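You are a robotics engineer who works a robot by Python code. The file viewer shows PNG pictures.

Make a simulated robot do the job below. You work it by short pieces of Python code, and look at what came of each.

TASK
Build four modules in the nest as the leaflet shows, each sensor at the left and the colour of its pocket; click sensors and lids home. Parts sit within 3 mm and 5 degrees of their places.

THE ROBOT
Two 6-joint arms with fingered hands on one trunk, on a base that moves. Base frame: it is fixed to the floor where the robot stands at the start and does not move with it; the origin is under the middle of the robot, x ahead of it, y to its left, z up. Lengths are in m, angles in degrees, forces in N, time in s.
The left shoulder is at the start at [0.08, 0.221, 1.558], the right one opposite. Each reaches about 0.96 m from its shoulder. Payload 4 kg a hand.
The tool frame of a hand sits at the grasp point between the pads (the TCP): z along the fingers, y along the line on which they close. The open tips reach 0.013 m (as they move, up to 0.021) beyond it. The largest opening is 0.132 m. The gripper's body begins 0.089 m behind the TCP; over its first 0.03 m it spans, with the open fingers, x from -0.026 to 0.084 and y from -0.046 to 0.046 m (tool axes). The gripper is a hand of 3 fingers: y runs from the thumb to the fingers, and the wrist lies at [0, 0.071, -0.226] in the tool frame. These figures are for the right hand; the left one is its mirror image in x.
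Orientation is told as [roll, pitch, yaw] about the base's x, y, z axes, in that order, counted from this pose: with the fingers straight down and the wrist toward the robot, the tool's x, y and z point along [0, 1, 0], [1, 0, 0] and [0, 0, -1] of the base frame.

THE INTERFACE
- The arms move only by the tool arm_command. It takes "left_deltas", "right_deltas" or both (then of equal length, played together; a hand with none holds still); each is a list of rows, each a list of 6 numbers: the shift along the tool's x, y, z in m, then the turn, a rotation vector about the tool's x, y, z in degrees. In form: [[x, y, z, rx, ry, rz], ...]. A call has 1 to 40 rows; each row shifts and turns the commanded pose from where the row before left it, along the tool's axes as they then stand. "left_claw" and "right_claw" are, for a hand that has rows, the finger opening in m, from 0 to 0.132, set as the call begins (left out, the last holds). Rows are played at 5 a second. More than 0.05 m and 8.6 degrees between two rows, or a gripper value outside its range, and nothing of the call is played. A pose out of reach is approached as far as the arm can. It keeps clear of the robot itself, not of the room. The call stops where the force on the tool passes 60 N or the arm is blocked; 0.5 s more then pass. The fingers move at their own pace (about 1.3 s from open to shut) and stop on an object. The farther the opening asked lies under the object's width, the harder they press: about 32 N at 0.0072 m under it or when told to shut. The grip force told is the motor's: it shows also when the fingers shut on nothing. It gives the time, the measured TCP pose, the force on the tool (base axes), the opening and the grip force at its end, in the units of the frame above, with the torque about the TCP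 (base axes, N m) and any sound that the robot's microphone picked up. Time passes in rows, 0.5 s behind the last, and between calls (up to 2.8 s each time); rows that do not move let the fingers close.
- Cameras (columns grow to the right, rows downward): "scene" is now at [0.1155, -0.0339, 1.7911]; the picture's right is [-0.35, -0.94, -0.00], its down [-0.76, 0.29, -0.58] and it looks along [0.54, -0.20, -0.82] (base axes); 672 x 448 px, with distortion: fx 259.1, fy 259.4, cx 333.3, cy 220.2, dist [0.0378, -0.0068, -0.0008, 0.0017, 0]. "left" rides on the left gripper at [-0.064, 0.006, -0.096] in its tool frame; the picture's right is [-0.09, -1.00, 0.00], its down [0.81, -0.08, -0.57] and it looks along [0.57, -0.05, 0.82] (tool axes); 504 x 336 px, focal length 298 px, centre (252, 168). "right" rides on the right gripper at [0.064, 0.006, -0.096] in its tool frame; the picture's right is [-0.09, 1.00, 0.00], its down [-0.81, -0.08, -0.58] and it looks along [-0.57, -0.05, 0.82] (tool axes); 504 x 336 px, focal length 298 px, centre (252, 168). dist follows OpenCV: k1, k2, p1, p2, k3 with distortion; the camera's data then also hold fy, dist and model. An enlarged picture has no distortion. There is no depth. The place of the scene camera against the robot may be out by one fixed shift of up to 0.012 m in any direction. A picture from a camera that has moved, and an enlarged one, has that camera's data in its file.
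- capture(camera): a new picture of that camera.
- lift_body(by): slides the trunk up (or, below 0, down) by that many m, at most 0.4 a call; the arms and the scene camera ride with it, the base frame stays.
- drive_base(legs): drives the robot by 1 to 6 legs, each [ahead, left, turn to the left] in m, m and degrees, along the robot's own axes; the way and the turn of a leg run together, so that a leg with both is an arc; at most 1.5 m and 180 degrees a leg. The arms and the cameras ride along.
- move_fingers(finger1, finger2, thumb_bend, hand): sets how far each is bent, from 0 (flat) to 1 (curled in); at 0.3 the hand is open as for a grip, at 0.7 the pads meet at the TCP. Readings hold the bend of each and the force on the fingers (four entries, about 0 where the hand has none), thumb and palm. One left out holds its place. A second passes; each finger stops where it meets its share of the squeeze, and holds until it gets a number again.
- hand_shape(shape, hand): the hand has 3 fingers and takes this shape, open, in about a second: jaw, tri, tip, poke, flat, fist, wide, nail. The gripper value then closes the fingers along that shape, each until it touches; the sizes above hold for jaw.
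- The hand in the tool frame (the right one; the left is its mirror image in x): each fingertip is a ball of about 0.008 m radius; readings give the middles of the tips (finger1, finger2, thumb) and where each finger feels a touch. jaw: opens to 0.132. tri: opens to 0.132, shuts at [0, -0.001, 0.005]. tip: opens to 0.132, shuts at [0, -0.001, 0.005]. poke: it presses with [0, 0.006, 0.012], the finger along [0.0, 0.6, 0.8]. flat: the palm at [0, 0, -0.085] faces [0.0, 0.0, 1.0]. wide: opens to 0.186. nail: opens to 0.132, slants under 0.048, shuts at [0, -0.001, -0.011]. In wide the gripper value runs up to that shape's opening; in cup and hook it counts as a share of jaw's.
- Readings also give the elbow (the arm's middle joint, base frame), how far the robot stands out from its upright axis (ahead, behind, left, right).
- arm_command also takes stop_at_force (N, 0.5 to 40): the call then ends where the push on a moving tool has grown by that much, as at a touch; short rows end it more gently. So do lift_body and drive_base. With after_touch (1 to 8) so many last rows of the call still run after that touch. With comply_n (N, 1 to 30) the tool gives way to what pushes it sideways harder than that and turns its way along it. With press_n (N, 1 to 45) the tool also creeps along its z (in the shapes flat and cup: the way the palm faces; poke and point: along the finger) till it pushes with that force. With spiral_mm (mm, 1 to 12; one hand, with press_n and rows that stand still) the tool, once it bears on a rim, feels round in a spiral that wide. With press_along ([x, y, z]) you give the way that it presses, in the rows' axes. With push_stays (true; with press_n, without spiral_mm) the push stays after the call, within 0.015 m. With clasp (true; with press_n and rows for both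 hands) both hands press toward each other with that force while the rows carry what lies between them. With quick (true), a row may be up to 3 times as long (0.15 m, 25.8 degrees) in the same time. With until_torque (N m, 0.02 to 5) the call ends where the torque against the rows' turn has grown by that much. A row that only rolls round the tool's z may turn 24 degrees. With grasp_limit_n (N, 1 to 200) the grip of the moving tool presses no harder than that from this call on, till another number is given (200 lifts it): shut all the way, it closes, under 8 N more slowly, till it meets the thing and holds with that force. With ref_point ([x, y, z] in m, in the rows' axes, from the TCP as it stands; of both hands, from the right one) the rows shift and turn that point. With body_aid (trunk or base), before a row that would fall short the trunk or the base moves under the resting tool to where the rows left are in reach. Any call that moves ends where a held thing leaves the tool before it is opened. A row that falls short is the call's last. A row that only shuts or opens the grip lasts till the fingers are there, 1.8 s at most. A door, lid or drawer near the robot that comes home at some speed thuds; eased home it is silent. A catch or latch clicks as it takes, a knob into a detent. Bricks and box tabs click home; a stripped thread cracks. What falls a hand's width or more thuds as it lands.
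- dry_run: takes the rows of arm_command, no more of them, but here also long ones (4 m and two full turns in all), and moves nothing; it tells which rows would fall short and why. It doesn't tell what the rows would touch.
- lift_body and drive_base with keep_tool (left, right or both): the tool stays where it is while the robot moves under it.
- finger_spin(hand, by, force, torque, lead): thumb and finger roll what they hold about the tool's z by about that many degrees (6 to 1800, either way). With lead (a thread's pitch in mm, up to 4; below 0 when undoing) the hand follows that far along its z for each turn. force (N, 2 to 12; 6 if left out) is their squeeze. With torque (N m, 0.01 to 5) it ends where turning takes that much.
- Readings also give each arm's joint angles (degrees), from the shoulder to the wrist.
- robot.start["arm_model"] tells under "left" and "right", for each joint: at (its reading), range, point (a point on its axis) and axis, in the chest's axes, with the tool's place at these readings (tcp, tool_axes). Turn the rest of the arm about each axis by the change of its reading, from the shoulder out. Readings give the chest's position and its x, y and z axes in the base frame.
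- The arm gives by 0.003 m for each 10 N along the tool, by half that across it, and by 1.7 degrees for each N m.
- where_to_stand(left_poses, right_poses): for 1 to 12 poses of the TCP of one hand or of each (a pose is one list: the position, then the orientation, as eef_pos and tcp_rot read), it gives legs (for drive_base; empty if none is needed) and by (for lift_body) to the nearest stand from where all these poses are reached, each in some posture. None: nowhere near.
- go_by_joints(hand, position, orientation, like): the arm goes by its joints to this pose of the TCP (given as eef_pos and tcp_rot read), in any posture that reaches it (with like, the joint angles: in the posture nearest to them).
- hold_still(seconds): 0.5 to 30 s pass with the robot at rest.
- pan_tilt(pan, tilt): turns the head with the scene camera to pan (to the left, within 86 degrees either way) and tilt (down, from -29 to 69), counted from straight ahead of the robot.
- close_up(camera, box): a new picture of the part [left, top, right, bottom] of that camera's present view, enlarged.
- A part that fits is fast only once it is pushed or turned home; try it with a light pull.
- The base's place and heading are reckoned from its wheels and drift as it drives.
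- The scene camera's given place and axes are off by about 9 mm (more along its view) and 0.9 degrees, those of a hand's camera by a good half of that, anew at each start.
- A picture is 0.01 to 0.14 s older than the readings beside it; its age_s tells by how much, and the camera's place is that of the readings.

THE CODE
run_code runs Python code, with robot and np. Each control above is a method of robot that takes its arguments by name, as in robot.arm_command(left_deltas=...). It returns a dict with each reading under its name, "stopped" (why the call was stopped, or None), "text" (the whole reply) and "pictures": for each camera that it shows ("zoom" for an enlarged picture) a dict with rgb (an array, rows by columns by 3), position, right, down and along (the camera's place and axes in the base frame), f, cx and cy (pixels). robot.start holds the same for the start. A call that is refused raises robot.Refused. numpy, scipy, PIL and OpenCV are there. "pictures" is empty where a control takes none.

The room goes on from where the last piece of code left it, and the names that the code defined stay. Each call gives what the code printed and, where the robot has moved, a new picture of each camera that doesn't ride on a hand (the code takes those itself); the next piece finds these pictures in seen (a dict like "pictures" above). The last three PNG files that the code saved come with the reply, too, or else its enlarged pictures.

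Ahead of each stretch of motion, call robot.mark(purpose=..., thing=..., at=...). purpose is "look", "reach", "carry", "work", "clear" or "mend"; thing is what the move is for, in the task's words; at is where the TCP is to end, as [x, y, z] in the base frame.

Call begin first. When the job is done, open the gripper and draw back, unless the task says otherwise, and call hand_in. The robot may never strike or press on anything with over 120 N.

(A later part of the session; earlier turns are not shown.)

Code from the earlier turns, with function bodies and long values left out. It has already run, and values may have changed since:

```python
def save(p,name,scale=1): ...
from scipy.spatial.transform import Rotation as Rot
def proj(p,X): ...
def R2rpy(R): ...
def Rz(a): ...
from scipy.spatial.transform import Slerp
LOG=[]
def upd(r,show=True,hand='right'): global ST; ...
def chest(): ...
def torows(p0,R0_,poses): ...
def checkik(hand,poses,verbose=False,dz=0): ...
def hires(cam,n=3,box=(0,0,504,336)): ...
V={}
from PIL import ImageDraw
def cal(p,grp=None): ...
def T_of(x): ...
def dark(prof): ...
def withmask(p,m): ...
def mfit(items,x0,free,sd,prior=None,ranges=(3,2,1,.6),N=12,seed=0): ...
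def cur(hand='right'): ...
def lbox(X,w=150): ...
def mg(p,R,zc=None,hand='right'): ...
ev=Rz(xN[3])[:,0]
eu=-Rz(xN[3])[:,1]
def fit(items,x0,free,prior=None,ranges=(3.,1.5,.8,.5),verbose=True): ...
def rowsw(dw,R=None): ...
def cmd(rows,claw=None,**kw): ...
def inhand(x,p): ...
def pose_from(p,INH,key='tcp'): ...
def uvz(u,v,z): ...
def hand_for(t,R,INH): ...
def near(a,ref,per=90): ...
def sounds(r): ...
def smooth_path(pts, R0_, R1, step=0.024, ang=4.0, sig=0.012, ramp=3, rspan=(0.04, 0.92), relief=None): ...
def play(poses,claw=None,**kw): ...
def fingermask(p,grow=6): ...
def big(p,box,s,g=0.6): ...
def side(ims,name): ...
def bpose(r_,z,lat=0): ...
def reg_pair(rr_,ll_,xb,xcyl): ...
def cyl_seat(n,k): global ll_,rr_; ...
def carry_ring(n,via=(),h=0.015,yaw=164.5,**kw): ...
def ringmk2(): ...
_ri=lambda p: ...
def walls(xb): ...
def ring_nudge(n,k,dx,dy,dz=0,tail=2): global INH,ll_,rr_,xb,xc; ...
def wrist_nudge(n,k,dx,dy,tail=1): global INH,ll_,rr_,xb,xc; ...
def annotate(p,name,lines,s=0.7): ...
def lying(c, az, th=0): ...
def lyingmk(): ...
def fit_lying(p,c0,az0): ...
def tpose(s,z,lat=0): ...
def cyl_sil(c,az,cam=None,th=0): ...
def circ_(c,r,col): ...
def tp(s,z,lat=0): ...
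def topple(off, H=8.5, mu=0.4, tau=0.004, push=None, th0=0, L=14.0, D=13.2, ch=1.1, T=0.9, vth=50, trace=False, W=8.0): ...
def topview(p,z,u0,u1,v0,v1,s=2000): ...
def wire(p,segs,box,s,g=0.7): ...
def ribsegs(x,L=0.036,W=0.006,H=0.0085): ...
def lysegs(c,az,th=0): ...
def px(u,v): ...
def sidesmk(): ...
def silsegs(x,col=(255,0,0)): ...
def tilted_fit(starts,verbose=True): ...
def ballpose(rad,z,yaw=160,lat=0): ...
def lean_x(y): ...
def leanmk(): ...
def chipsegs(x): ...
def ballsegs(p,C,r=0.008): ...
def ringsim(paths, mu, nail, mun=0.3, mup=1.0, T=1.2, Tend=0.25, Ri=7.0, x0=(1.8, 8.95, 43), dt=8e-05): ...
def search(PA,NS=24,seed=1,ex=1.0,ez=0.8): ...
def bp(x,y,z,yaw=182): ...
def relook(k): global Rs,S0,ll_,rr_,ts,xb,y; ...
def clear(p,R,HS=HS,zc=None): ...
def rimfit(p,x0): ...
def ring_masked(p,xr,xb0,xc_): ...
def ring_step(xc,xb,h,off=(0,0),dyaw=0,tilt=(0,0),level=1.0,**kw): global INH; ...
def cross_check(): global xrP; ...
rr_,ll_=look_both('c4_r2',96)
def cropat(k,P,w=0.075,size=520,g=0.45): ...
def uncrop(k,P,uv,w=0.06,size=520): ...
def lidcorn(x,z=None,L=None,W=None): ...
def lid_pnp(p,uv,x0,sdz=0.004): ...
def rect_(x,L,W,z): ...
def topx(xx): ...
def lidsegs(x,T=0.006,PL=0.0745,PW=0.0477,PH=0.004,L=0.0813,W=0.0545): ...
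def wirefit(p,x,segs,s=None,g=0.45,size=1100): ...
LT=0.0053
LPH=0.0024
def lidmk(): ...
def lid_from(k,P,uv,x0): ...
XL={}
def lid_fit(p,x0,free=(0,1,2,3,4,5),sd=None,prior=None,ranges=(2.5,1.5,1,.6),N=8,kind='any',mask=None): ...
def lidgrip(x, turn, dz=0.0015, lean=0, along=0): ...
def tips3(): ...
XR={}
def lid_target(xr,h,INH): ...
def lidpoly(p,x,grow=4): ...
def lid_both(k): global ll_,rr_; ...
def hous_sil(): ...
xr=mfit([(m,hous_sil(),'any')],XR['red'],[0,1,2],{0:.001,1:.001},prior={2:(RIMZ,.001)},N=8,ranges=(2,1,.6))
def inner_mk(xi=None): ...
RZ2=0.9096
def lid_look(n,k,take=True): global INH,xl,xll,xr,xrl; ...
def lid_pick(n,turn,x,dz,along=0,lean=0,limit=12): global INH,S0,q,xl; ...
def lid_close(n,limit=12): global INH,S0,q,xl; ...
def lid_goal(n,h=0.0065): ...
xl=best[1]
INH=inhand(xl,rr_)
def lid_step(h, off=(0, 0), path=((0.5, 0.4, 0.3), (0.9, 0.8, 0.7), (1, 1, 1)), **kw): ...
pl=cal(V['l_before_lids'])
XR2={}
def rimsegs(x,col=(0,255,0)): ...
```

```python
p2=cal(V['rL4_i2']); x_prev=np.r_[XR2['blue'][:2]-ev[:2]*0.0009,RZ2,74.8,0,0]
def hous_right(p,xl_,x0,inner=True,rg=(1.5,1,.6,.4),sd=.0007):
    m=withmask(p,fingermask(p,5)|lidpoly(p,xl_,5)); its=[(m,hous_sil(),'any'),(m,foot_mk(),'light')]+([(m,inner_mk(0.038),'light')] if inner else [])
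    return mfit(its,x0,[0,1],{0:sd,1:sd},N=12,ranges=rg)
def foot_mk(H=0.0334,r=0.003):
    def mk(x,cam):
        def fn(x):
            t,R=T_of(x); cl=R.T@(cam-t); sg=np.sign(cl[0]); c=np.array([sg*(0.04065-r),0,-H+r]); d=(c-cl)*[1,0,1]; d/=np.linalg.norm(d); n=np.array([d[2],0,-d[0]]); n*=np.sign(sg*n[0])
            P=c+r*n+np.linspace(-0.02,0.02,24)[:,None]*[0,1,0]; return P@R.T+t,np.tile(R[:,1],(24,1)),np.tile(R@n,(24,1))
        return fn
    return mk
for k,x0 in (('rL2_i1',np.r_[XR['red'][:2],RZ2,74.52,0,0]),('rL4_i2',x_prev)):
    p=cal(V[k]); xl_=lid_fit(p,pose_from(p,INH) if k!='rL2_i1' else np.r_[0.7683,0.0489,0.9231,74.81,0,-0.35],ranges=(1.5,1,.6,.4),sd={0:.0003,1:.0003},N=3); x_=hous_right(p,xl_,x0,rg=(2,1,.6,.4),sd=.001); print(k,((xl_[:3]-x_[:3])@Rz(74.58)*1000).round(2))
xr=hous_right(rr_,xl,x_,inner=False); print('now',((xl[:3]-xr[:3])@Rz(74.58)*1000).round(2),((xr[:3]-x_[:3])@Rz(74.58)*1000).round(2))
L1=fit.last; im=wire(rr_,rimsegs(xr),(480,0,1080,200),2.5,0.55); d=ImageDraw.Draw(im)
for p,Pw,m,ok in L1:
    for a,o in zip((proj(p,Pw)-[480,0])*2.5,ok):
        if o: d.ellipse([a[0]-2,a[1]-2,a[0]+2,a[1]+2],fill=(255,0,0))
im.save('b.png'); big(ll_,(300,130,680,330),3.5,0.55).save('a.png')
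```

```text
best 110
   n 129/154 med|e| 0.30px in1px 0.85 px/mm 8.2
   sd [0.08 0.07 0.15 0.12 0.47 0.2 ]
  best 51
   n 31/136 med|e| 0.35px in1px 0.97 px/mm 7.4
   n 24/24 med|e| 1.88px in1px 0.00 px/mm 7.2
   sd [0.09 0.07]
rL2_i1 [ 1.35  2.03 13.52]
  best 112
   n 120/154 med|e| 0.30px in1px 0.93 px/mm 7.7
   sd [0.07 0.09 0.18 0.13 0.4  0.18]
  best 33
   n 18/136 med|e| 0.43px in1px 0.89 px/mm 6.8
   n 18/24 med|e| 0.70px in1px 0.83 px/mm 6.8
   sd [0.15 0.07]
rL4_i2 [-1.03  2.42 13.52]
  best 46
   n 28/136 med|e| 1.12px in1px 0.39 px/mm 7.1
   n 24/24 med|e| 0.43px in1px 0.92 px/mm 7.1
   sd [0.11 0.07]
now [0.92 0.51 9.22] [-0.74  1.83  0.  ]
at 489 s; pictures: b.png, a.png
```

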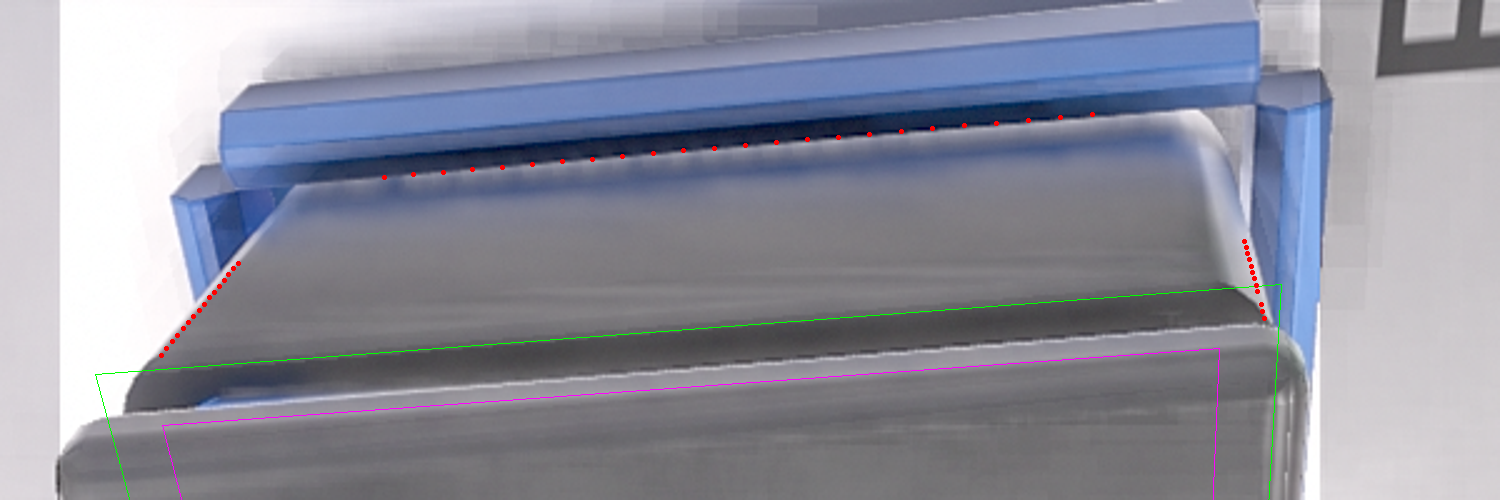

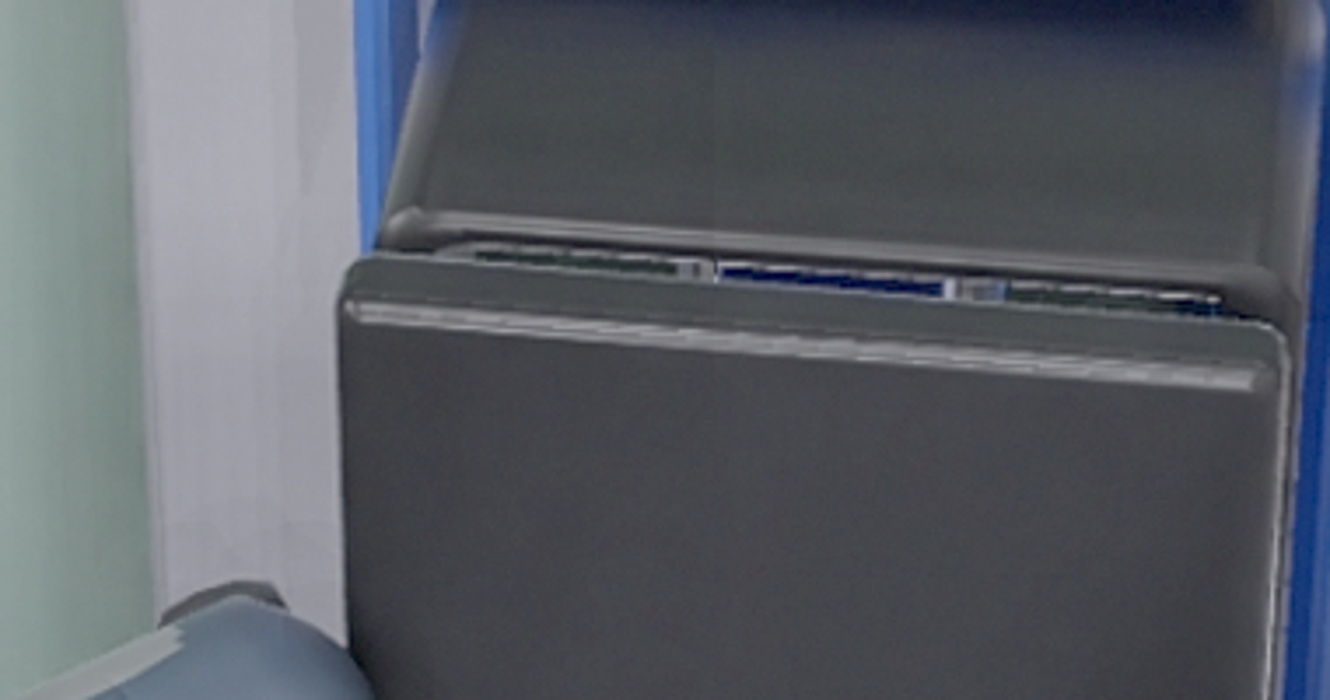

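```python
robot.mark(purpose='work',thing='lid',at=[float(a) for a in cur()[0]-[0,0,0.004]])
Rs=Rz(74.58)
r=cmd(rowsw([Rs@np.array([-0.6,-0.4,-0.8])/1000]+[[0,0,-0.0015]]*6),stop_at_force=12); print(sounds(r),r['right_force'],LOG[-1].get('right_touch'))
lid_both('L4_i4'); xl=lid_fit(rr_,pose_from(rr_,INH),ranges=(1.5,1,.6,.4),sd={0:.0003,1:.0003},N=3); INH=inhand(xl,rr_); xr=hous_right(rr_,xl,xr,inner=False)
print(((xl[:3]-xr[:3])@Rs*1000).round(2),np.degrees(T_of(xl)[1][:2,2]@Rs[:2,:2]).round(2))
side([big(rr_,(480,0,1080,200),1.5,0.55),big(ll_,(300,100,730,330),1.8,0.55)],'b.png')
```

```text
t 491.0 stopped None | pos [0.663, 0.0749, 0.9222] rot [-5.1, 7.2, 164.1] F [-0.9, -0.1, 9.6] open 0.0424 grip 11.7 q [-67.3, -0.1, 0.0, 84.0, -47.9, -80.1, -83.8]
  extra {'right_touch': [[0.0122, 0.0233, 0.0061], [-0.0105, 0.0227, 0.0056], [0.0019, -0.0308, 0.0137]], "right joints allow a turn about the tool's z of": [80.0, -70.0], 'heard': 'snap'}
  tips [[0.0124, 0.0285, 0.0051], [-0.0122, 0.0291, 0.0055], [0.0004, -0.029, 0.0029]] ff [6.2, 5.6, 0.0, 0.1, 11.0, 0.1]
['heard: snap'] [-0.9, -0.1, 9.6] [[0.0122, 0.0233, 0.0061], [-0.0105, 0.0227, 0.0056], [0.0019, -0.0308, 0.0137]]
  best 81
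   n 103/154 med|e| 0.42px in1px 0.74 px/mm 7.8
   sd [0.08 0.11 0.19 0.14 0.44 0.22]
  best 39
   n 20/136 med|e| 0.73px in1px 0.65 px/mm 7.3
   n 24/24 med|e| 0.38px in1px 0.92 px/mm 7.3
   sd [0.12 0.07]
[-0.32  0.76  5.8 ] [-1.29  1.02]
at 493 s; pictures: scene, b.png
```

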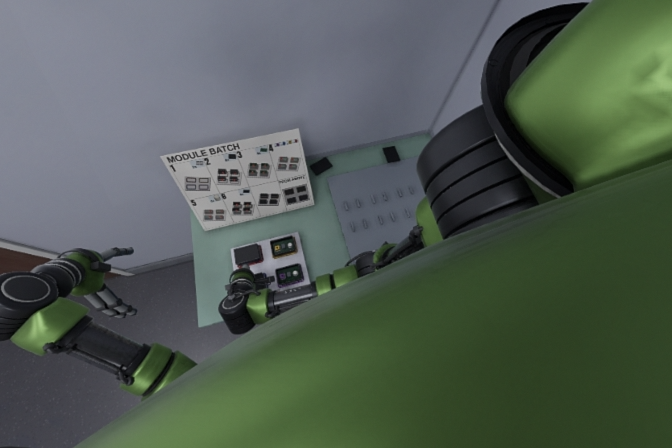

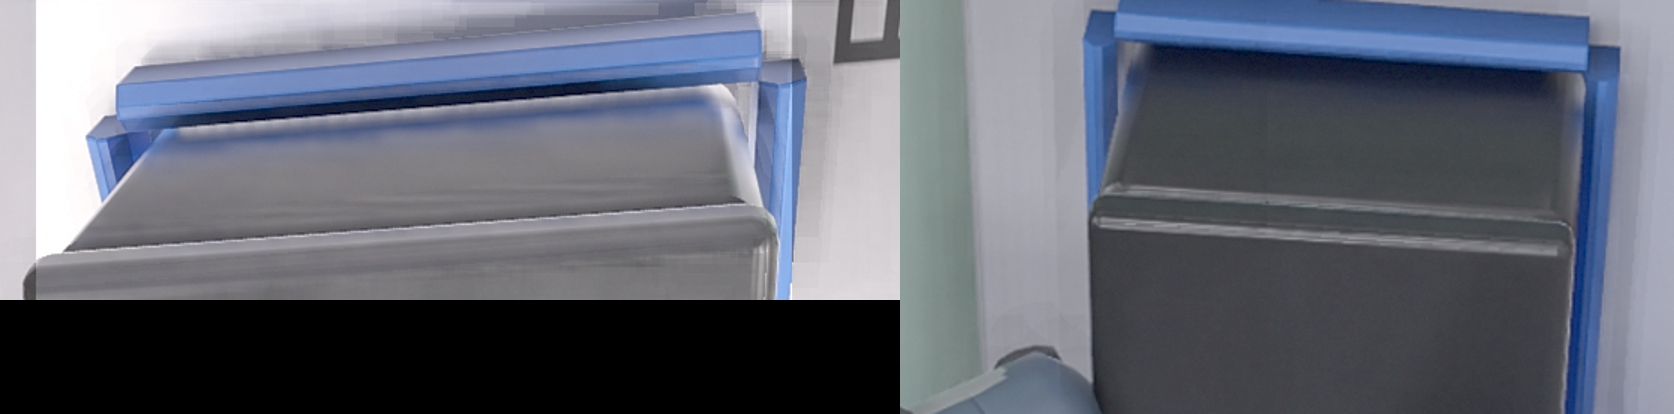

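```python
p0,R_=cur(); robot.mark(purpose='clear',thing='lid',at=[float(a) for a in p0+[0,0,0.02]])
r=cmd(rowsw([[0,0,0.003]])+[[0.]*6]+rowsw([[0,0,0.005],[0,0,0.009]]),0.068,grasp_limit_n=200); print(sounds(r))
L2=hires('left',2,lbox(uvz(0.66,0.23,0.9),180)); big(cal(L2),(0,0,1008,672),1,0.55).save('a.png')
x3=XL['L3']
for lean in (-4,-6,-8):
    for al in (0,-0.005):
        pG,RG=lidgrip(x3,90,dz=-0.0015,along=al,lean=lean); print(lean,al,R2rpy(RG).round(1),clear(pG,RG,zc=1.545),[mg(pG,RG,z) for z in (1.586,1.56,1.53)],mg(pG+[0,0,0.06],RG))
```

```text
t 494.1 stopped None | pos [0.6635, 0.0726, 0.935] rot [-4.8, 7.2, 164.1] F [-0.7, 0.1, 0.2] open 0.0684 grip 0.0 q [-67.3, -0.6, 0.0, 86.6, -47.5, -81.7, -85.6]
  extra {"right joints allow a turn about the tool's z of": [70.0, -70.0]}
  tips [[0.0119, 0.0412, 0.0055], [-0.0119, 0.0417, 0.0052], [-0.001, -0.0425, 0.0038]] ff [0.0, 0.0, 0.0, 0.0, 0.0, 0.0]
[]
-4 0 [ 2.2  0.3 70.6] right wall 154(11) back wall 11(7) 27(j3,el29) ['X0.740', 'X0.723', '35(j3,el37)'] 37(j3,el39)
-4 -0.005 [ 2.2  0.3 70.6] right wall 154(11) back wall 16(7) 31(j3,el33) ['X0.736', '19(j3,el21)', '38(j3,el40)'] 39(j3,el41)
-6 0 [ 0.2  0.3 70.6] right wall 154(11) back wall 19(7) 32(j3,el34) ['X0.734', '22(j3,el24)', '39(j3,el41)'] 41(j3,el43)
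-6 -0.005 [ 0.2  0.3 70.6] right wall 154(11) back wall 24(7) 36(j3,el38) ['X0.730', '27(j3,el29)', '42(j3,el44)'] 43(j3,el45)
-8 0 [-1.8  0.3 70.6] right wall 154(11) back wall 27(7) 37(j3,el39) ['X0.728', '29(j3,el31)', '43(j3,el45)'] 44(j3,el46)
-8 -0.005 [-1.8  0.3 70.6] right wall 154(11) back wall 32(7) 40(j3,el42) ['X0.724', '33(j3,el35)', '45(j3,el47)'] 46(j5,el48)
at 494 s; pictures: scene, a.png
```

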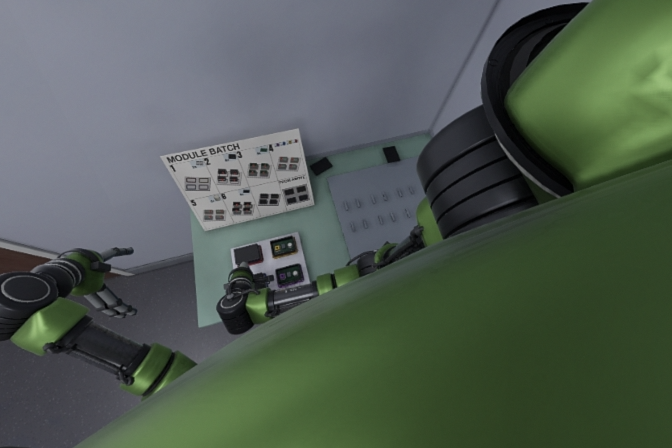

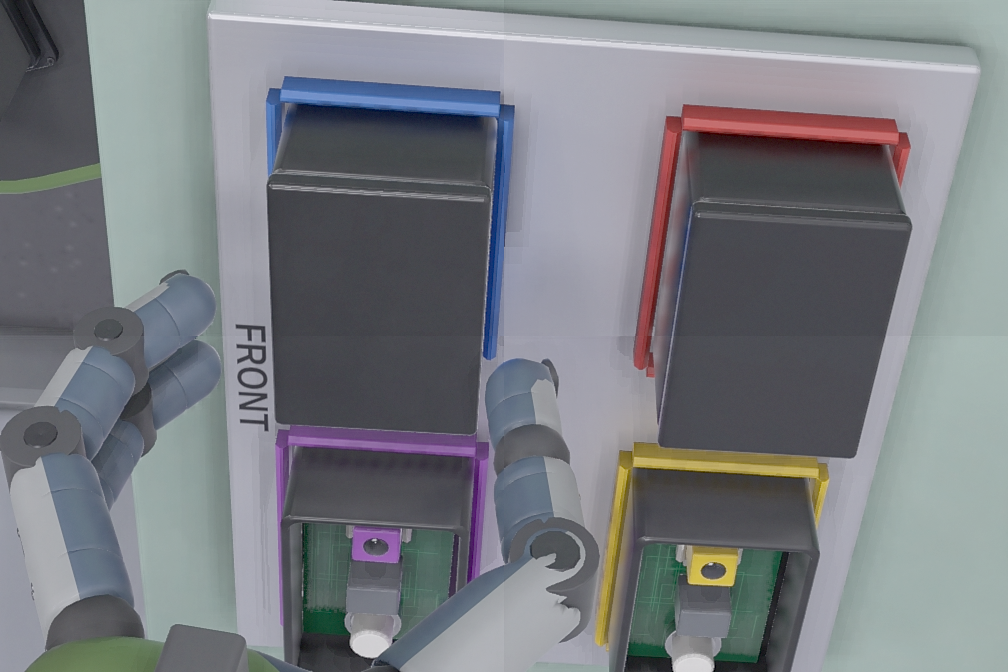

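```python
pG,RG=lidgrip(x3,90,dz=-0.0015,along=-0.005,lean=-6); ph=pG+[0,0,0.068]; p0,R_=cur()
pts=[p0,p0+[0,0,0.012]-ev*0.02,uvz(0.745,0.0,0.95),uvz(0.87,-0.24,0.948),ph]
poses=smooth_path(pts,R_,RG,step=0.045,ang=7.5,sig=0.02,ramp=2,rspan=(0.03,0.9))
for p,R in poses[::4]+[poses[-1]]: print(np.round([p@eu,p@ev,p[2]],3),R2rpy(R).round(0),clear(p,R))
robot.mark(purpose='reach',thing='lid',at=[float(a) for a in pG])
r=play(poses)
if r and not r['stopped']:
    r=upd(robot.lift_body(by=-0.045)); print(chest()[0])
    V['rL3_h']=hires('right',3); q=cal(V['rL3_h']); x=lid_fit(q,x3,prior={4:(0,1),5:(6.15,1)},N=10); print(x); side([wirefit(q,None,lidsegs(x,LT,PH=LPH),size=700),big(q,(0,0,1512,1008),0.65,0.6)],'a.png')
```

```text
[0.623 0.237 0.939] [ -5.   7. 164.] right wall 420(15) back wall 418(11) 34(j5,el89)
[0.697 0.088 0.949] [ -5.   5. 146.] right wall 327(15) back wall 345(11) 34(j5,el105)
[ 0.78  -0.067  0.949] [ -4.   3. 117.] right wall 351(15) back wall 275(11) 37(j5,el108)
[ 0.861 -0.222  0.948] [-2.  1. 88.] right wall 323(11) back wall 199(7) 36(j5,el96)
[ 0.978 -0.357  0.945] [ 0.  0. 71.] right wall 187(11) back wall 54(7) 38(j5,el61)
[ 1.009 -0.39   0.945] [ 0.  0. 71.] right wall 154(11) back wall 24(7) 44(j5,el48)
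rows 19 ik ((np.float64(32.9), 5, 1), array([ 39.,  30.,   0.,  48., -41., -71., -93.]))
t 499.0 stopped None | pos [0.8638, -0.6444, 0.9433] rot [0.2, -0.1, 70.4] F [-0.7, 0.7, -1.0] open 0.0683 grip 0.1 q [38.9, 27.6, 0.0, 51.6, -40.6, -72.2, -94.6]
  extra {"right joints allow a turn about the tool's z of": [40.0, -60.0]}
  tips [[0.0119, 0.0412, 0.0055], [-0.0119, 0.0417, 0.0052], [-0.001, -0.0425, 0.0038]] ff [0.0, 0.0, 0.0, 0.1, 0.0, 0.0]
t 500.0 stopped None | pos [0.865, -0.6445, 0.8989] rot [0.2, -0.1, 70.4] F [0.7, -0.3, 0.0] open 0.0683 grip 0.0 q [38.8, 27.6, 0.0, 51.7, -40.6, -72.3, -94.6]
[ 0.353  -0.0603  1.5403]
  best 148
   n 154/154 med|e| 0.25px in1px 0.95 px/mm 6.8
   sd [0.1  0.08 0.22 0.16 0.49 0.25]
[  0.8717  -0.6451   0.8734 -19.2307  -0.2957   5.9153]
at 500 s; pictures: scene, a.png
```

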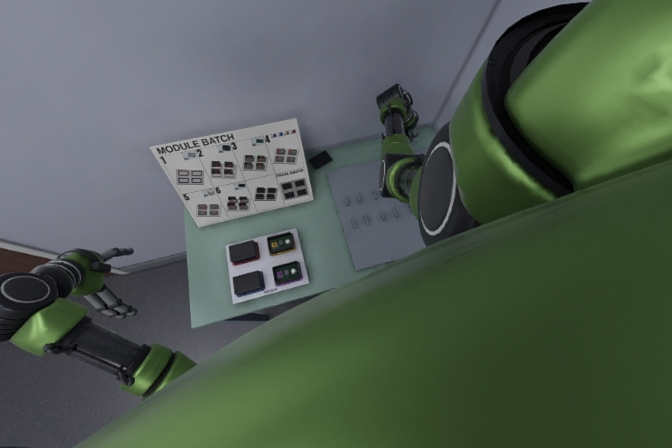

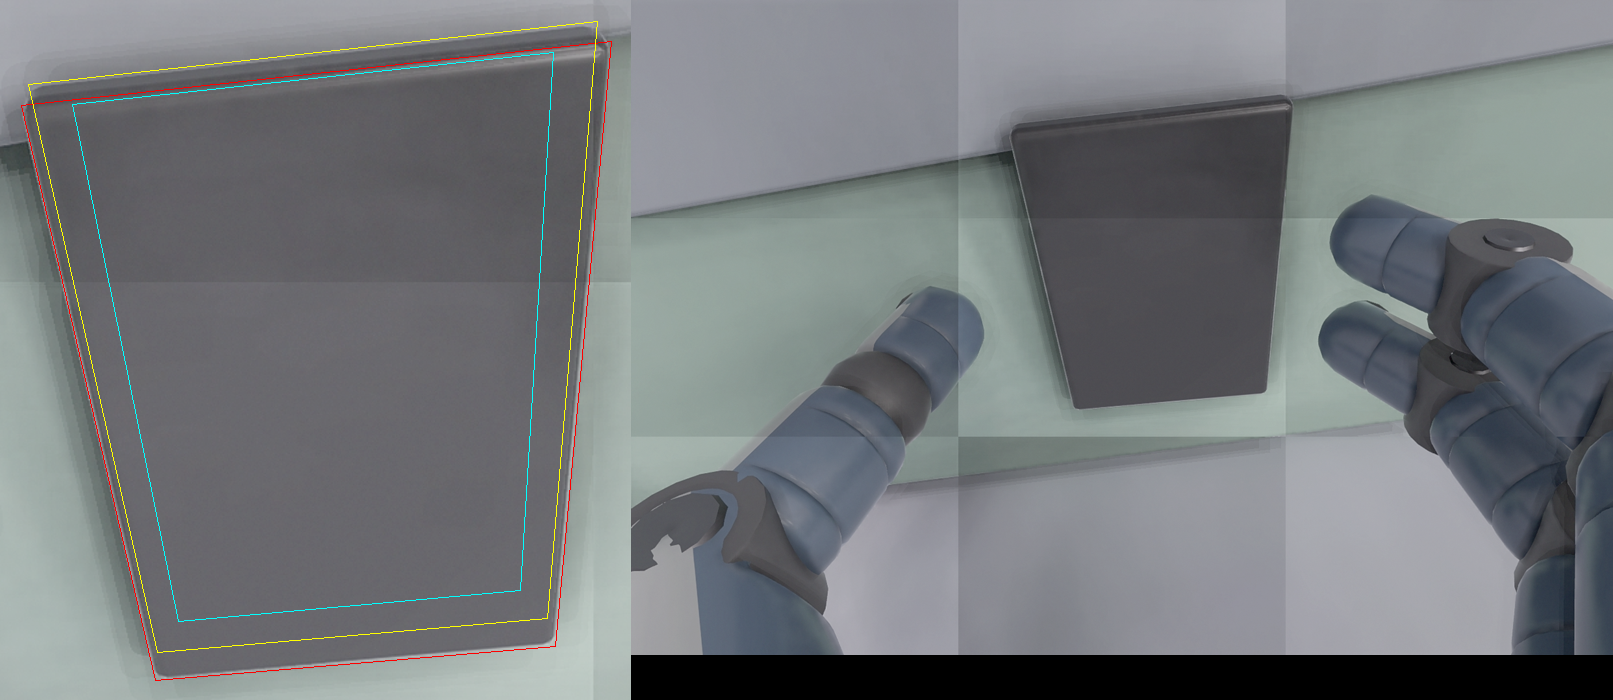

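```python
XL['L3']=np.r_[x[:4],-0.2,6.0]; lid_pick('L3',90,XL['L3'],-0.0023,along=-0.004,lean=-4.5); save(q,'a.png',0.4)
```

```text
rows 3 ik ((np.float64(39.3), 3, 2), array([ 38.,  32.,   0.,  41., -42., -69., -91.]))
t 500.9 stopped None | pos [0.8695, -0.6418, 0.8792] rot [1.3, 0.2, 70.4] F [0.8, -0.2, -0.2] open 0.0683 grip 0.0 q [38.2, 30.9, 0.0, 42.9, -42.2, -69.4, -90.9]
  extra {"right joints allow a turn about the tool's z of": [20.0, -60.0]}
  tips [[0.0119, 0.0412, 0.0055], [-0.0119, 0.0417, 0.0052], [-0.001, -0.0425, 0.0038]] ff [0.0, 0.0, 0.1, 0.0, 0.1, 0.0]
t 502.0 stopped None | pos [0.8673, -0.6456, 0.8746] rot [2.0, 0.6, 70.9] F [0.3, -0.5, 0.6] open 0.0683 grip 0.0 q [38.3, 32.1, 0.0, 39.8, -43.1, -68.2, -90.2]
  extra {"right joints allow a turn about the tool's z of": [20.0, -60.0]}
  tips [[0.0119, 0.0412, 0.0055], [-0.0119, 0.0417, 0.0052], [-0.001, -0.0425, 0.0038]] ff [0.0, 0.0, 0.0, 0.0, 0.1, 0.0]
[[-16.4, 41.4, -5.3], [7.3, 41.9, -3.3], [-3.6, -42.3, -2.2]] []
  best 81
   n 102/154 med|e| 0.37px in1px 0.75 px/mm 7.9
   sd [0.17 0.14 0.24 0.19 0.82 0.53]
[  0.8745  -0.6439   0.8726 -19.2741  -0.2631   6.3923] [[-18.8, 39.3, -4.9], [4.9, 39.9, -2.8], [-5.8, -44.4, -1.8]]
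at 502 s; pictures: scene, a.png
```

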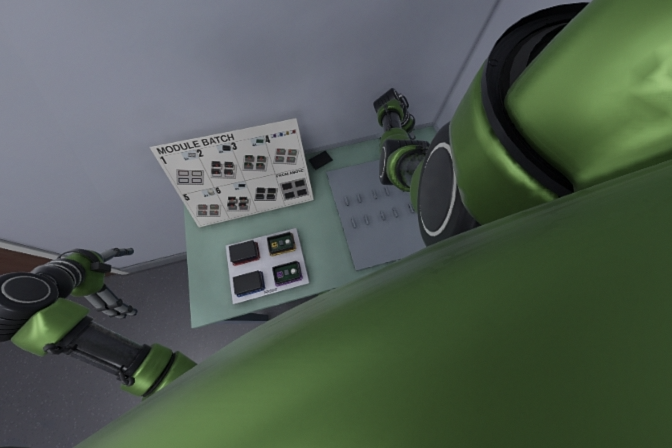

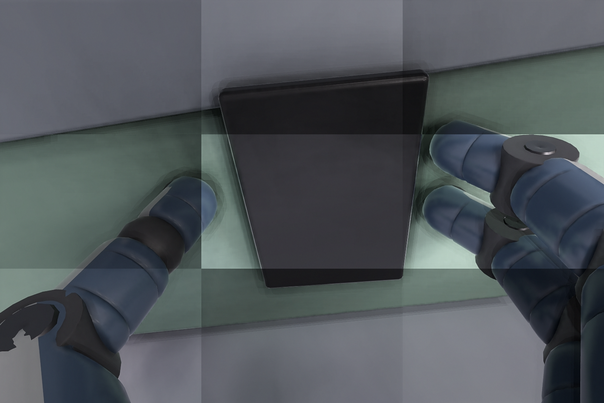

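```python
lid_close('L3',limit=11)
```

```text
t 503.0 stopped None | pos [0.8672, -0.6454, 0.8743] rot [2.0, 0.5, 70.9] F [0.9, -0.1, -0.2] open 0.0513 grip 10.8 q [38.3, 32.1, 0.0, 39.8, -43.1, -68.2, -90.2]
  extra {'left_mean force': [0.26, -0.12, -0.07], 'right_mean force': [-0.05, -0.05, 0.28], 'right_touch': [[0.0107, 0.0278, 0.005], [-0.0126, 0.0278, 0.005], [-0.0003, -0.0266, 0.0039]], "right joints allow a turn about the tool's z of": [20.0, -60.0]}
  tips [[0.0118, 0.0344, 0.0061], [-0.0123, 0.035, 0.005], [-0.0007, -0.0323, 0.0029]] ff [5.0, 5.0, 0.0, 0.1, 10.0, 0.0]
  best 104
   n 121/154 med|e| 0.36px in1px 0.81 px/mm 8.0
   sd [0.13 0.11 0.25 0.19 0.53 0.25]
[  0.8732  -0.645    0.873  -18.507   -0.9336   7.6179] [[-17.2, 34.4, -6.0], [6.7, 34.7, -2.5], [-5.8, -32.4, -2.2]] [array([-16.2,  27.8,  -4.9]), array([ 6.9, 27.5, -2.6]), array([ -6. , -26.7,  -3.2])] [-6.2751  0.213   1.5461]
at 503 s; pictures: scene, a.png
```

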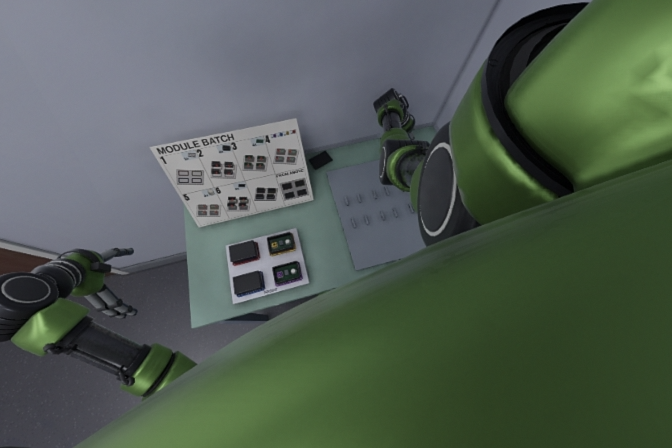

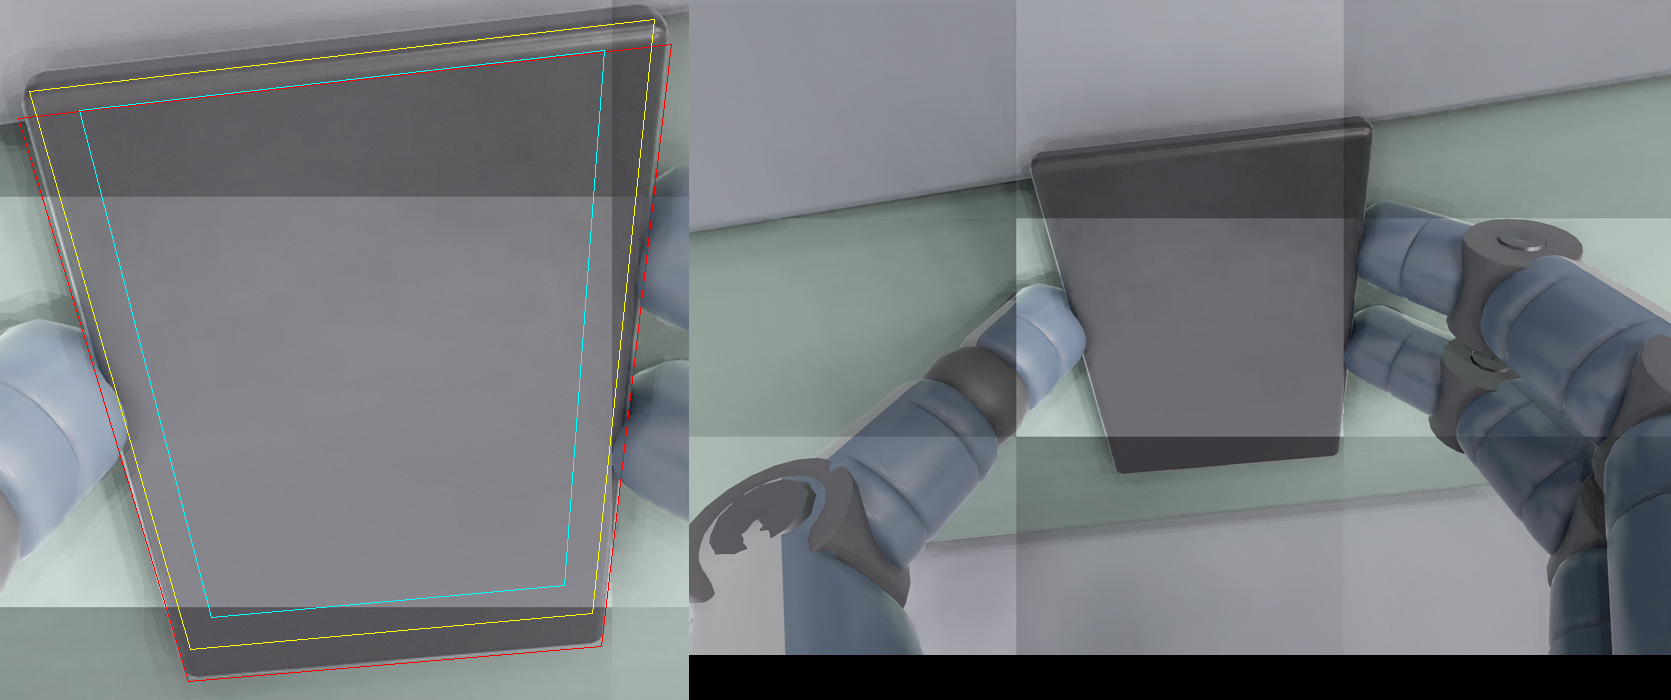

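```python
x0=xl.copy(); x0[:3]+=T_of(xl)[1]@np.array([-0.0012,0,0.001])
xl=lid_fit(q,x0,ranges=(2,1,.6,.4),sd={0:.0008,1:.0005,2:.0008,5:1},N=16); S0=T_of(xl); INH=inhand(xl,q); print(xl,tips3(),INH[0]*1000)
wirefit(q,None,lidsegs(xl,LT,PH=LPH),size=700).save('a.png')
for n in ('pur','yel'): XR[n]=XR2[n].copy()
pt,Rt=lid_goal('pur',0.0075); print(pt,R2rpy(Rt),mg(pt,Rt)); p0,R_=cur()
for via in ([(0.93,-0.31),(0.79,-0.08)],[(0.93,-0.30),(0.80,-0.06)]):
    pts=[p0,p0+[0,0,0.026]-eu*0.004]+[uvz(*v,z) for v,z in zip(via,(0.92,0.94))]+[np.r_[pt[:2],0.948],pt]
    poses=smooth_path(pts,R_,Rt,step=0.036,ang=6,sig=0.010,ramp=3,rspan=(0.1,0.88)); t=robot.dry_run(right_deltas=torows(p0,R_,poses)[:40])['text']; print(len(poses),checkik('right',poses),t[:170])
    if 'fall short' not in t: break
for p,R in poses[::4]+[poses[-1]]: print(np.round([p@eu,p@ev,p[2]],3),R2rpy(R).round(0),clear(p,R))
```

```text
best 120
   n 126/154 med|e| 0.25px in1px 0.92 px/mm 8.0
   sd [0.07 0.07 0.15 0.13 0.36 0.17]
[  0.8718  -0.6445   0.8731 -18.553   -0.8598   5.9817] [[-15.8, 34.4, -5.5], [8.1, 34.7, -2.7], [-4.3, -32.5, -1.9]] [-4.7388  0.2264  1.4967]
[ 0.6356 -0.0498  0.926 ] [ -4.0701  -0.4079 164.3351] 34(j5,el112)
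24 ((np.float64(27.6), 3, 18), array([-57., -19.,   0., 112., -38., -81., -99.])) every row is in reach
right fingertips at the last pose, as now bent (base frame): [[0.599, -0.054, 0.92], [0.606, -0.03, 0.922], [0.667, -0.06, 0.923]]
[ 1.006 -0.389  0.88 ] [ 2.  1. 71.] right wall 155(11) back wall 20(7) 38(j3,el40)
[ 0.935 -0.315  0.919] [ 2.  0. 78.] right wall 229(11) back wall 101(7) 34(j5,el80)
[ 0.867 -0.206  0.929] [  0.  -1. 101.] right wall 335(0) back wall 195(11) 37(j5,el102)
[ 0.809 -0.112  0.937] [ -1.  -1. 125.] right wall 374(15) back wall 236(11) 34(j3,el113)
[ 0.739 -0.018  0.942] [ -3.  -1. 148.] right wall 318(15) back wall 297(11) 28(j3,el119)
[0.65  0.092 0.947] [ -4.  -0. 164.] right wall 293(15) back wall 384(11) 29(j3,el118)
[0.626 0.121 0.926] [ -4.  -0. 164.] right wall 311(15) back wall 408(11) 34(j5,el112)
at 503 s; pictures: scene, a.png
```

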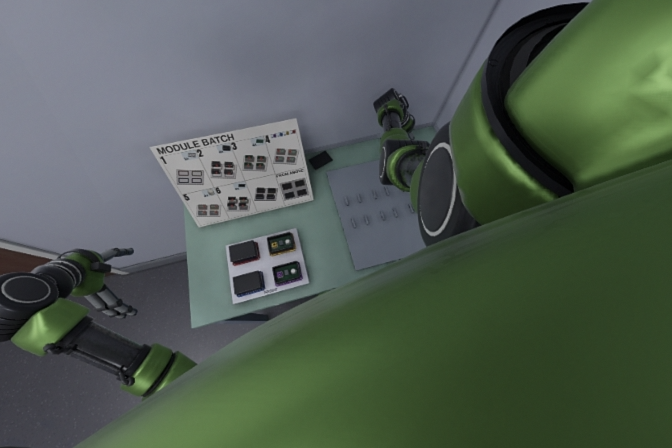

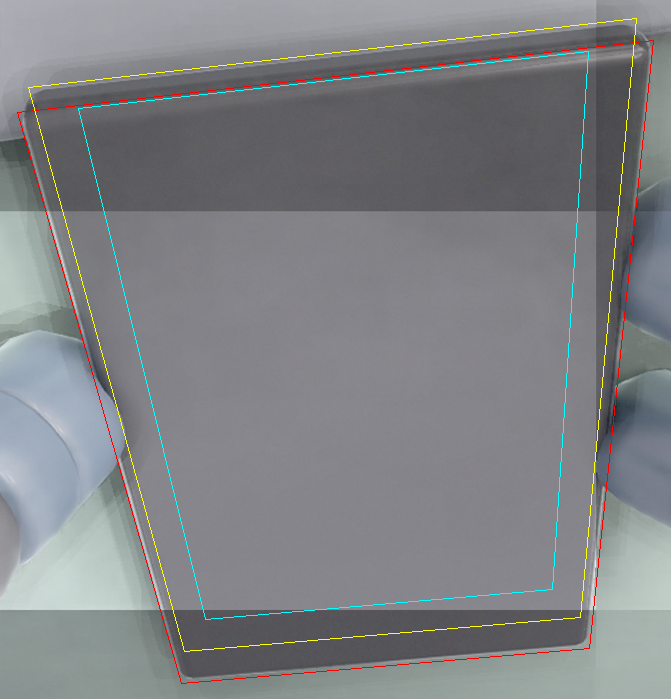

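```python
robot.mark(purpose='carry',thing='lid',at=[float(a) for a in pt-[0,0,0.0099]])
r=play(poses); print(r['stopped'],LOG[-1].get('right_touch'))
def lid_look2(n,k,x0=None,take=True,inner=True,rg=(2,1,.6,.4),sd=.001):
    global xl,xr,INH
    if take: lid_both(k)
    xl=lid_fit(rr_,pose_from(rr_,INH),ranges=(1.5,1,.6,.4),sd={0:.0005,1:.0005,2:.0005},N=6); INH=inhand(xl,rr_)
    xr=hous_right(rr_,xl,np.r_[XR[n][:2],RZ2,XR[n][3],0,0] if x0 is None else x0,inner=inner,rg=rg,sd=sd); L1=fit.last
    Rs=Rz(xr[3]); d=(xl[:3]-xr[:3])@Rs*1000; a=T_of(xl)[1][:,2]@Rs
    print('RIGHT: lid against the rim',d[:2].round(2),'plate bottom above the rim',round(d[2]-LT*1000,2),'yaw',round(near(xl[3]-xr[3],0,180),2),'tilt',np.degrees(a[:2]).round(2),'rim against the left estimate',((xr[:3]-XR[n][:3])@Rs*1000)[:2].round(1))
    uv=proj(rr_,xr[:3]-Rs[:,0]*0.04-[0,0,0.01])[0]; b=np.array([uv[0]-330,max(0,uv[1]-110),uv[0]+330,max(0,uv[1]-110)+260]).astype(int)
    im=wire(rr_,rimsegs(xr)+lidsegs(xl,LT,PH=LPH)[:2],b,2.2,0.55); d_=ImageDraw.Draw(im)
    for p,Pw,m,ok in L1:
        for a,o in zip((proj(p,Pw)-b[:2])*2.2,ok):
            if o: d_.ellipse([a[0]-2,a[1]-2,a[0]+2,a[1]+2],fill=(255,0,0))
    im.save('a.png'); uv=proj(ll_,xr[:3])[0]; big(ll_,np.clip(np.array([uv[0]-220,uv[1]-260,uv[0]+220,uv[1]+160]).astype(int),0,None),2,0.55).save('b.png')
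lid_look2('pur','L3_i1')
```

```text
rows 24 ik ((np.float64(27.6), 3, 18), array([-57., -19.,   0., 112., -38., -81., -99.]))
t 508.2 stopped None | pos [0.6353, -0.0512, 0.9269] rot [-4.2, -0.3, 164.5] F [0.3, 0.8, -0.6] open 0.0508 grip 10.9 q [-57.9, -19.3, 0.0, 112.0, -38.4, -81.2, -98.5]
  extra {'right_touch': [[0.011, 0.0276, 0.0051], [-0.0118, 0.0279, 0.0049], [-0.0001, -0.0273, 0.004]], "right joints allow a turn about the tool's z of": [50.0, -60.0]}
  tips [[0.0112, 0.0328, 0.005], [-0.0123, 0.035, 0.005], [0.0003, -0.0348, 0.0041]] ff [5.1, 5.1, 0.0, 0.1, 10.3, 0.0]
None [[0.011, 0.0276, 0.0051], [-0.0118, 0.0279, 0.0049], [-0.0001, -0.0273, 0.004]]
  best 126
   n 132/154 med|e| 0.46px in1px 0.83 px/mm 8.0
   sd [0.07 0.08 0.14 0.12 0.39 0.19]
  best 72
   n 31/136 med|e| 0.15px in1px 0.94 px/mm 7.0
   n 24/24 med|e| 0.51px in1px 0.92 px/mm 7.0
   n 22/24 med|e| 0.56px in1px 0.82 px/mm 8.4
   sd [0.07 0.05]
RIGHT: lid against the rim [-0.12 -0.26] plate bottom above the rim 11.45 yaw -0.02 tilt [-0.2  -0.01] rim against the left estimate [ 0.2 -0.9]
at 508 s; pictures: scene, a.png, b.png
```

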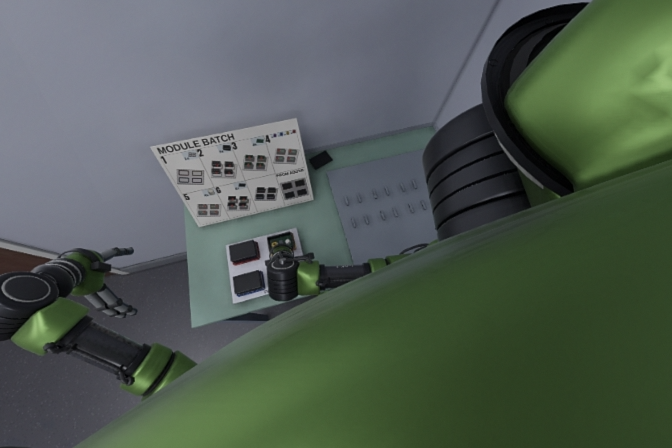

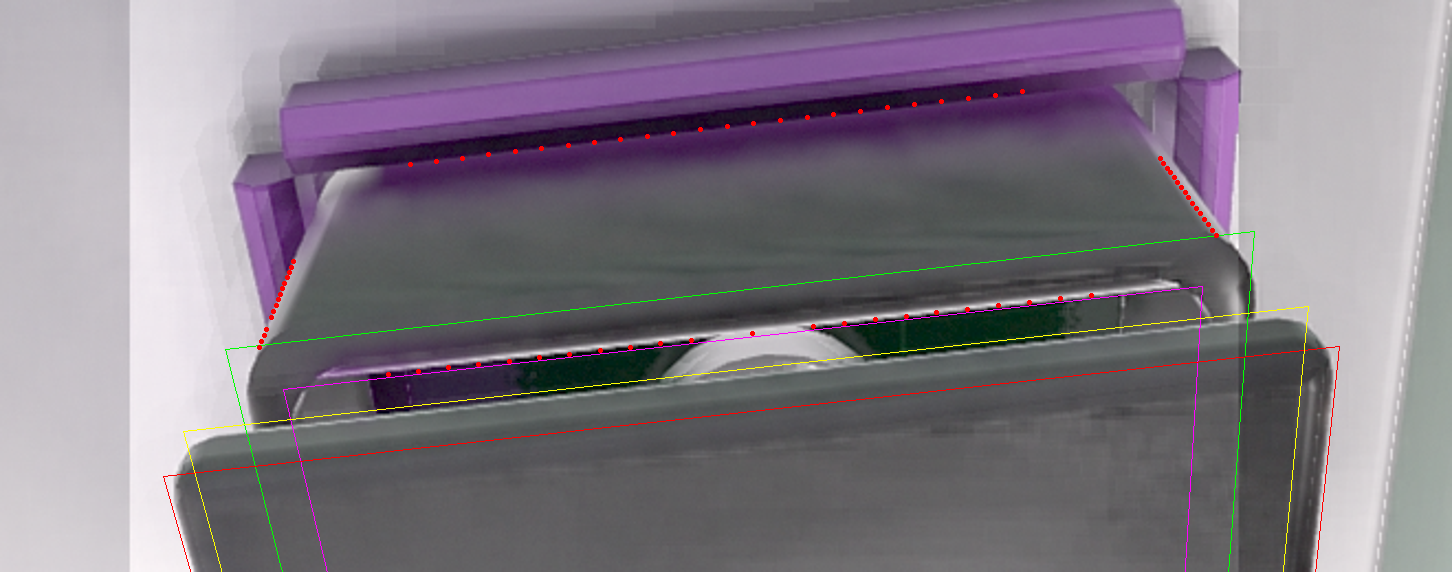

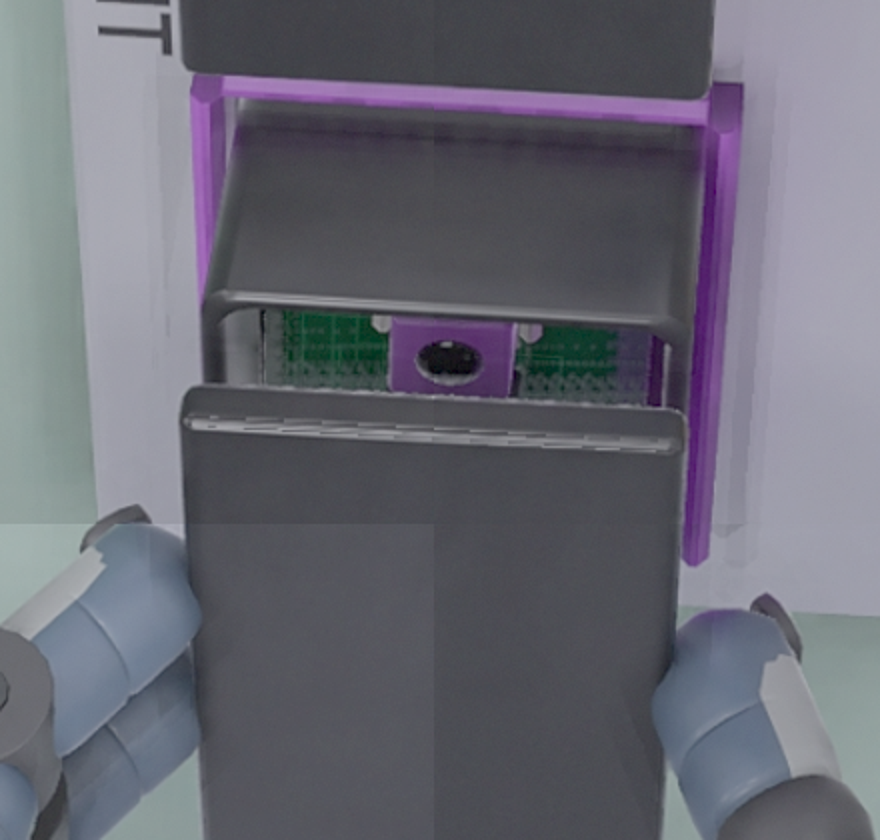

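```python
Rs=Rz(74.58)
r=cmd(rowsw([Rs@np.array([0.1,0.2,-3.3])/1000,[0,0,-0.0033]])+[[0.]*6])
lid_look2('pur','L3_i2',x0=xr,inner=False,rg=(1.5,1,.6,.4),sd=.0007)
```

```text
t 509.6 stopped None | pos [0.6356, -0.0524, 0.9211] rot [-4.1, -0.4, 164.4] F [-0.1, -0.1, 0.0] open 0.0508 grip 11.1 q [-57.9, -19.5, 0.0, 111.0, -38.4, -80.2, -97.8]
  extra {'right_touch': [[0.0108, 0.0279, 0.0055], [-0.0124, 0.0281, 0.0053], [-0.0002, -0.0275, 0.0044]], "right joints allow a turn about the tool's z of": [50.0, -60.0]}
  tips [[0.0112, 0.0328, 0.005], [-0.0123, 0.035, 0.005], [0.0003, -0.0348, 0.0041]] ff [5.1, 5.1, 0.1, 0.0, 10.1, 0.0]
  best 116
   n 127/154 med|e| 0.24px in1px 0.92 px/mm 8.0
   sd [0.07 0.08 0.16 0.12 0.39 0.19]
  best 51
   n 31/136 med|e| 0.19px in1px 0.81 px/mm 7.2
   n 24/24 med|e| 0.44px in1px 1.00 px/mm 7.2
   sd [0.07 0.07]
RIGHT: lid against the rim [-1.15 -0.75] plate bottom above the rim 5.39 yaw 0.03 tilt [-0.45 -0.01] rim against the left estimate [ 0.  -0.2]
at 510 s; pictures: scene, a.png, b.png
```

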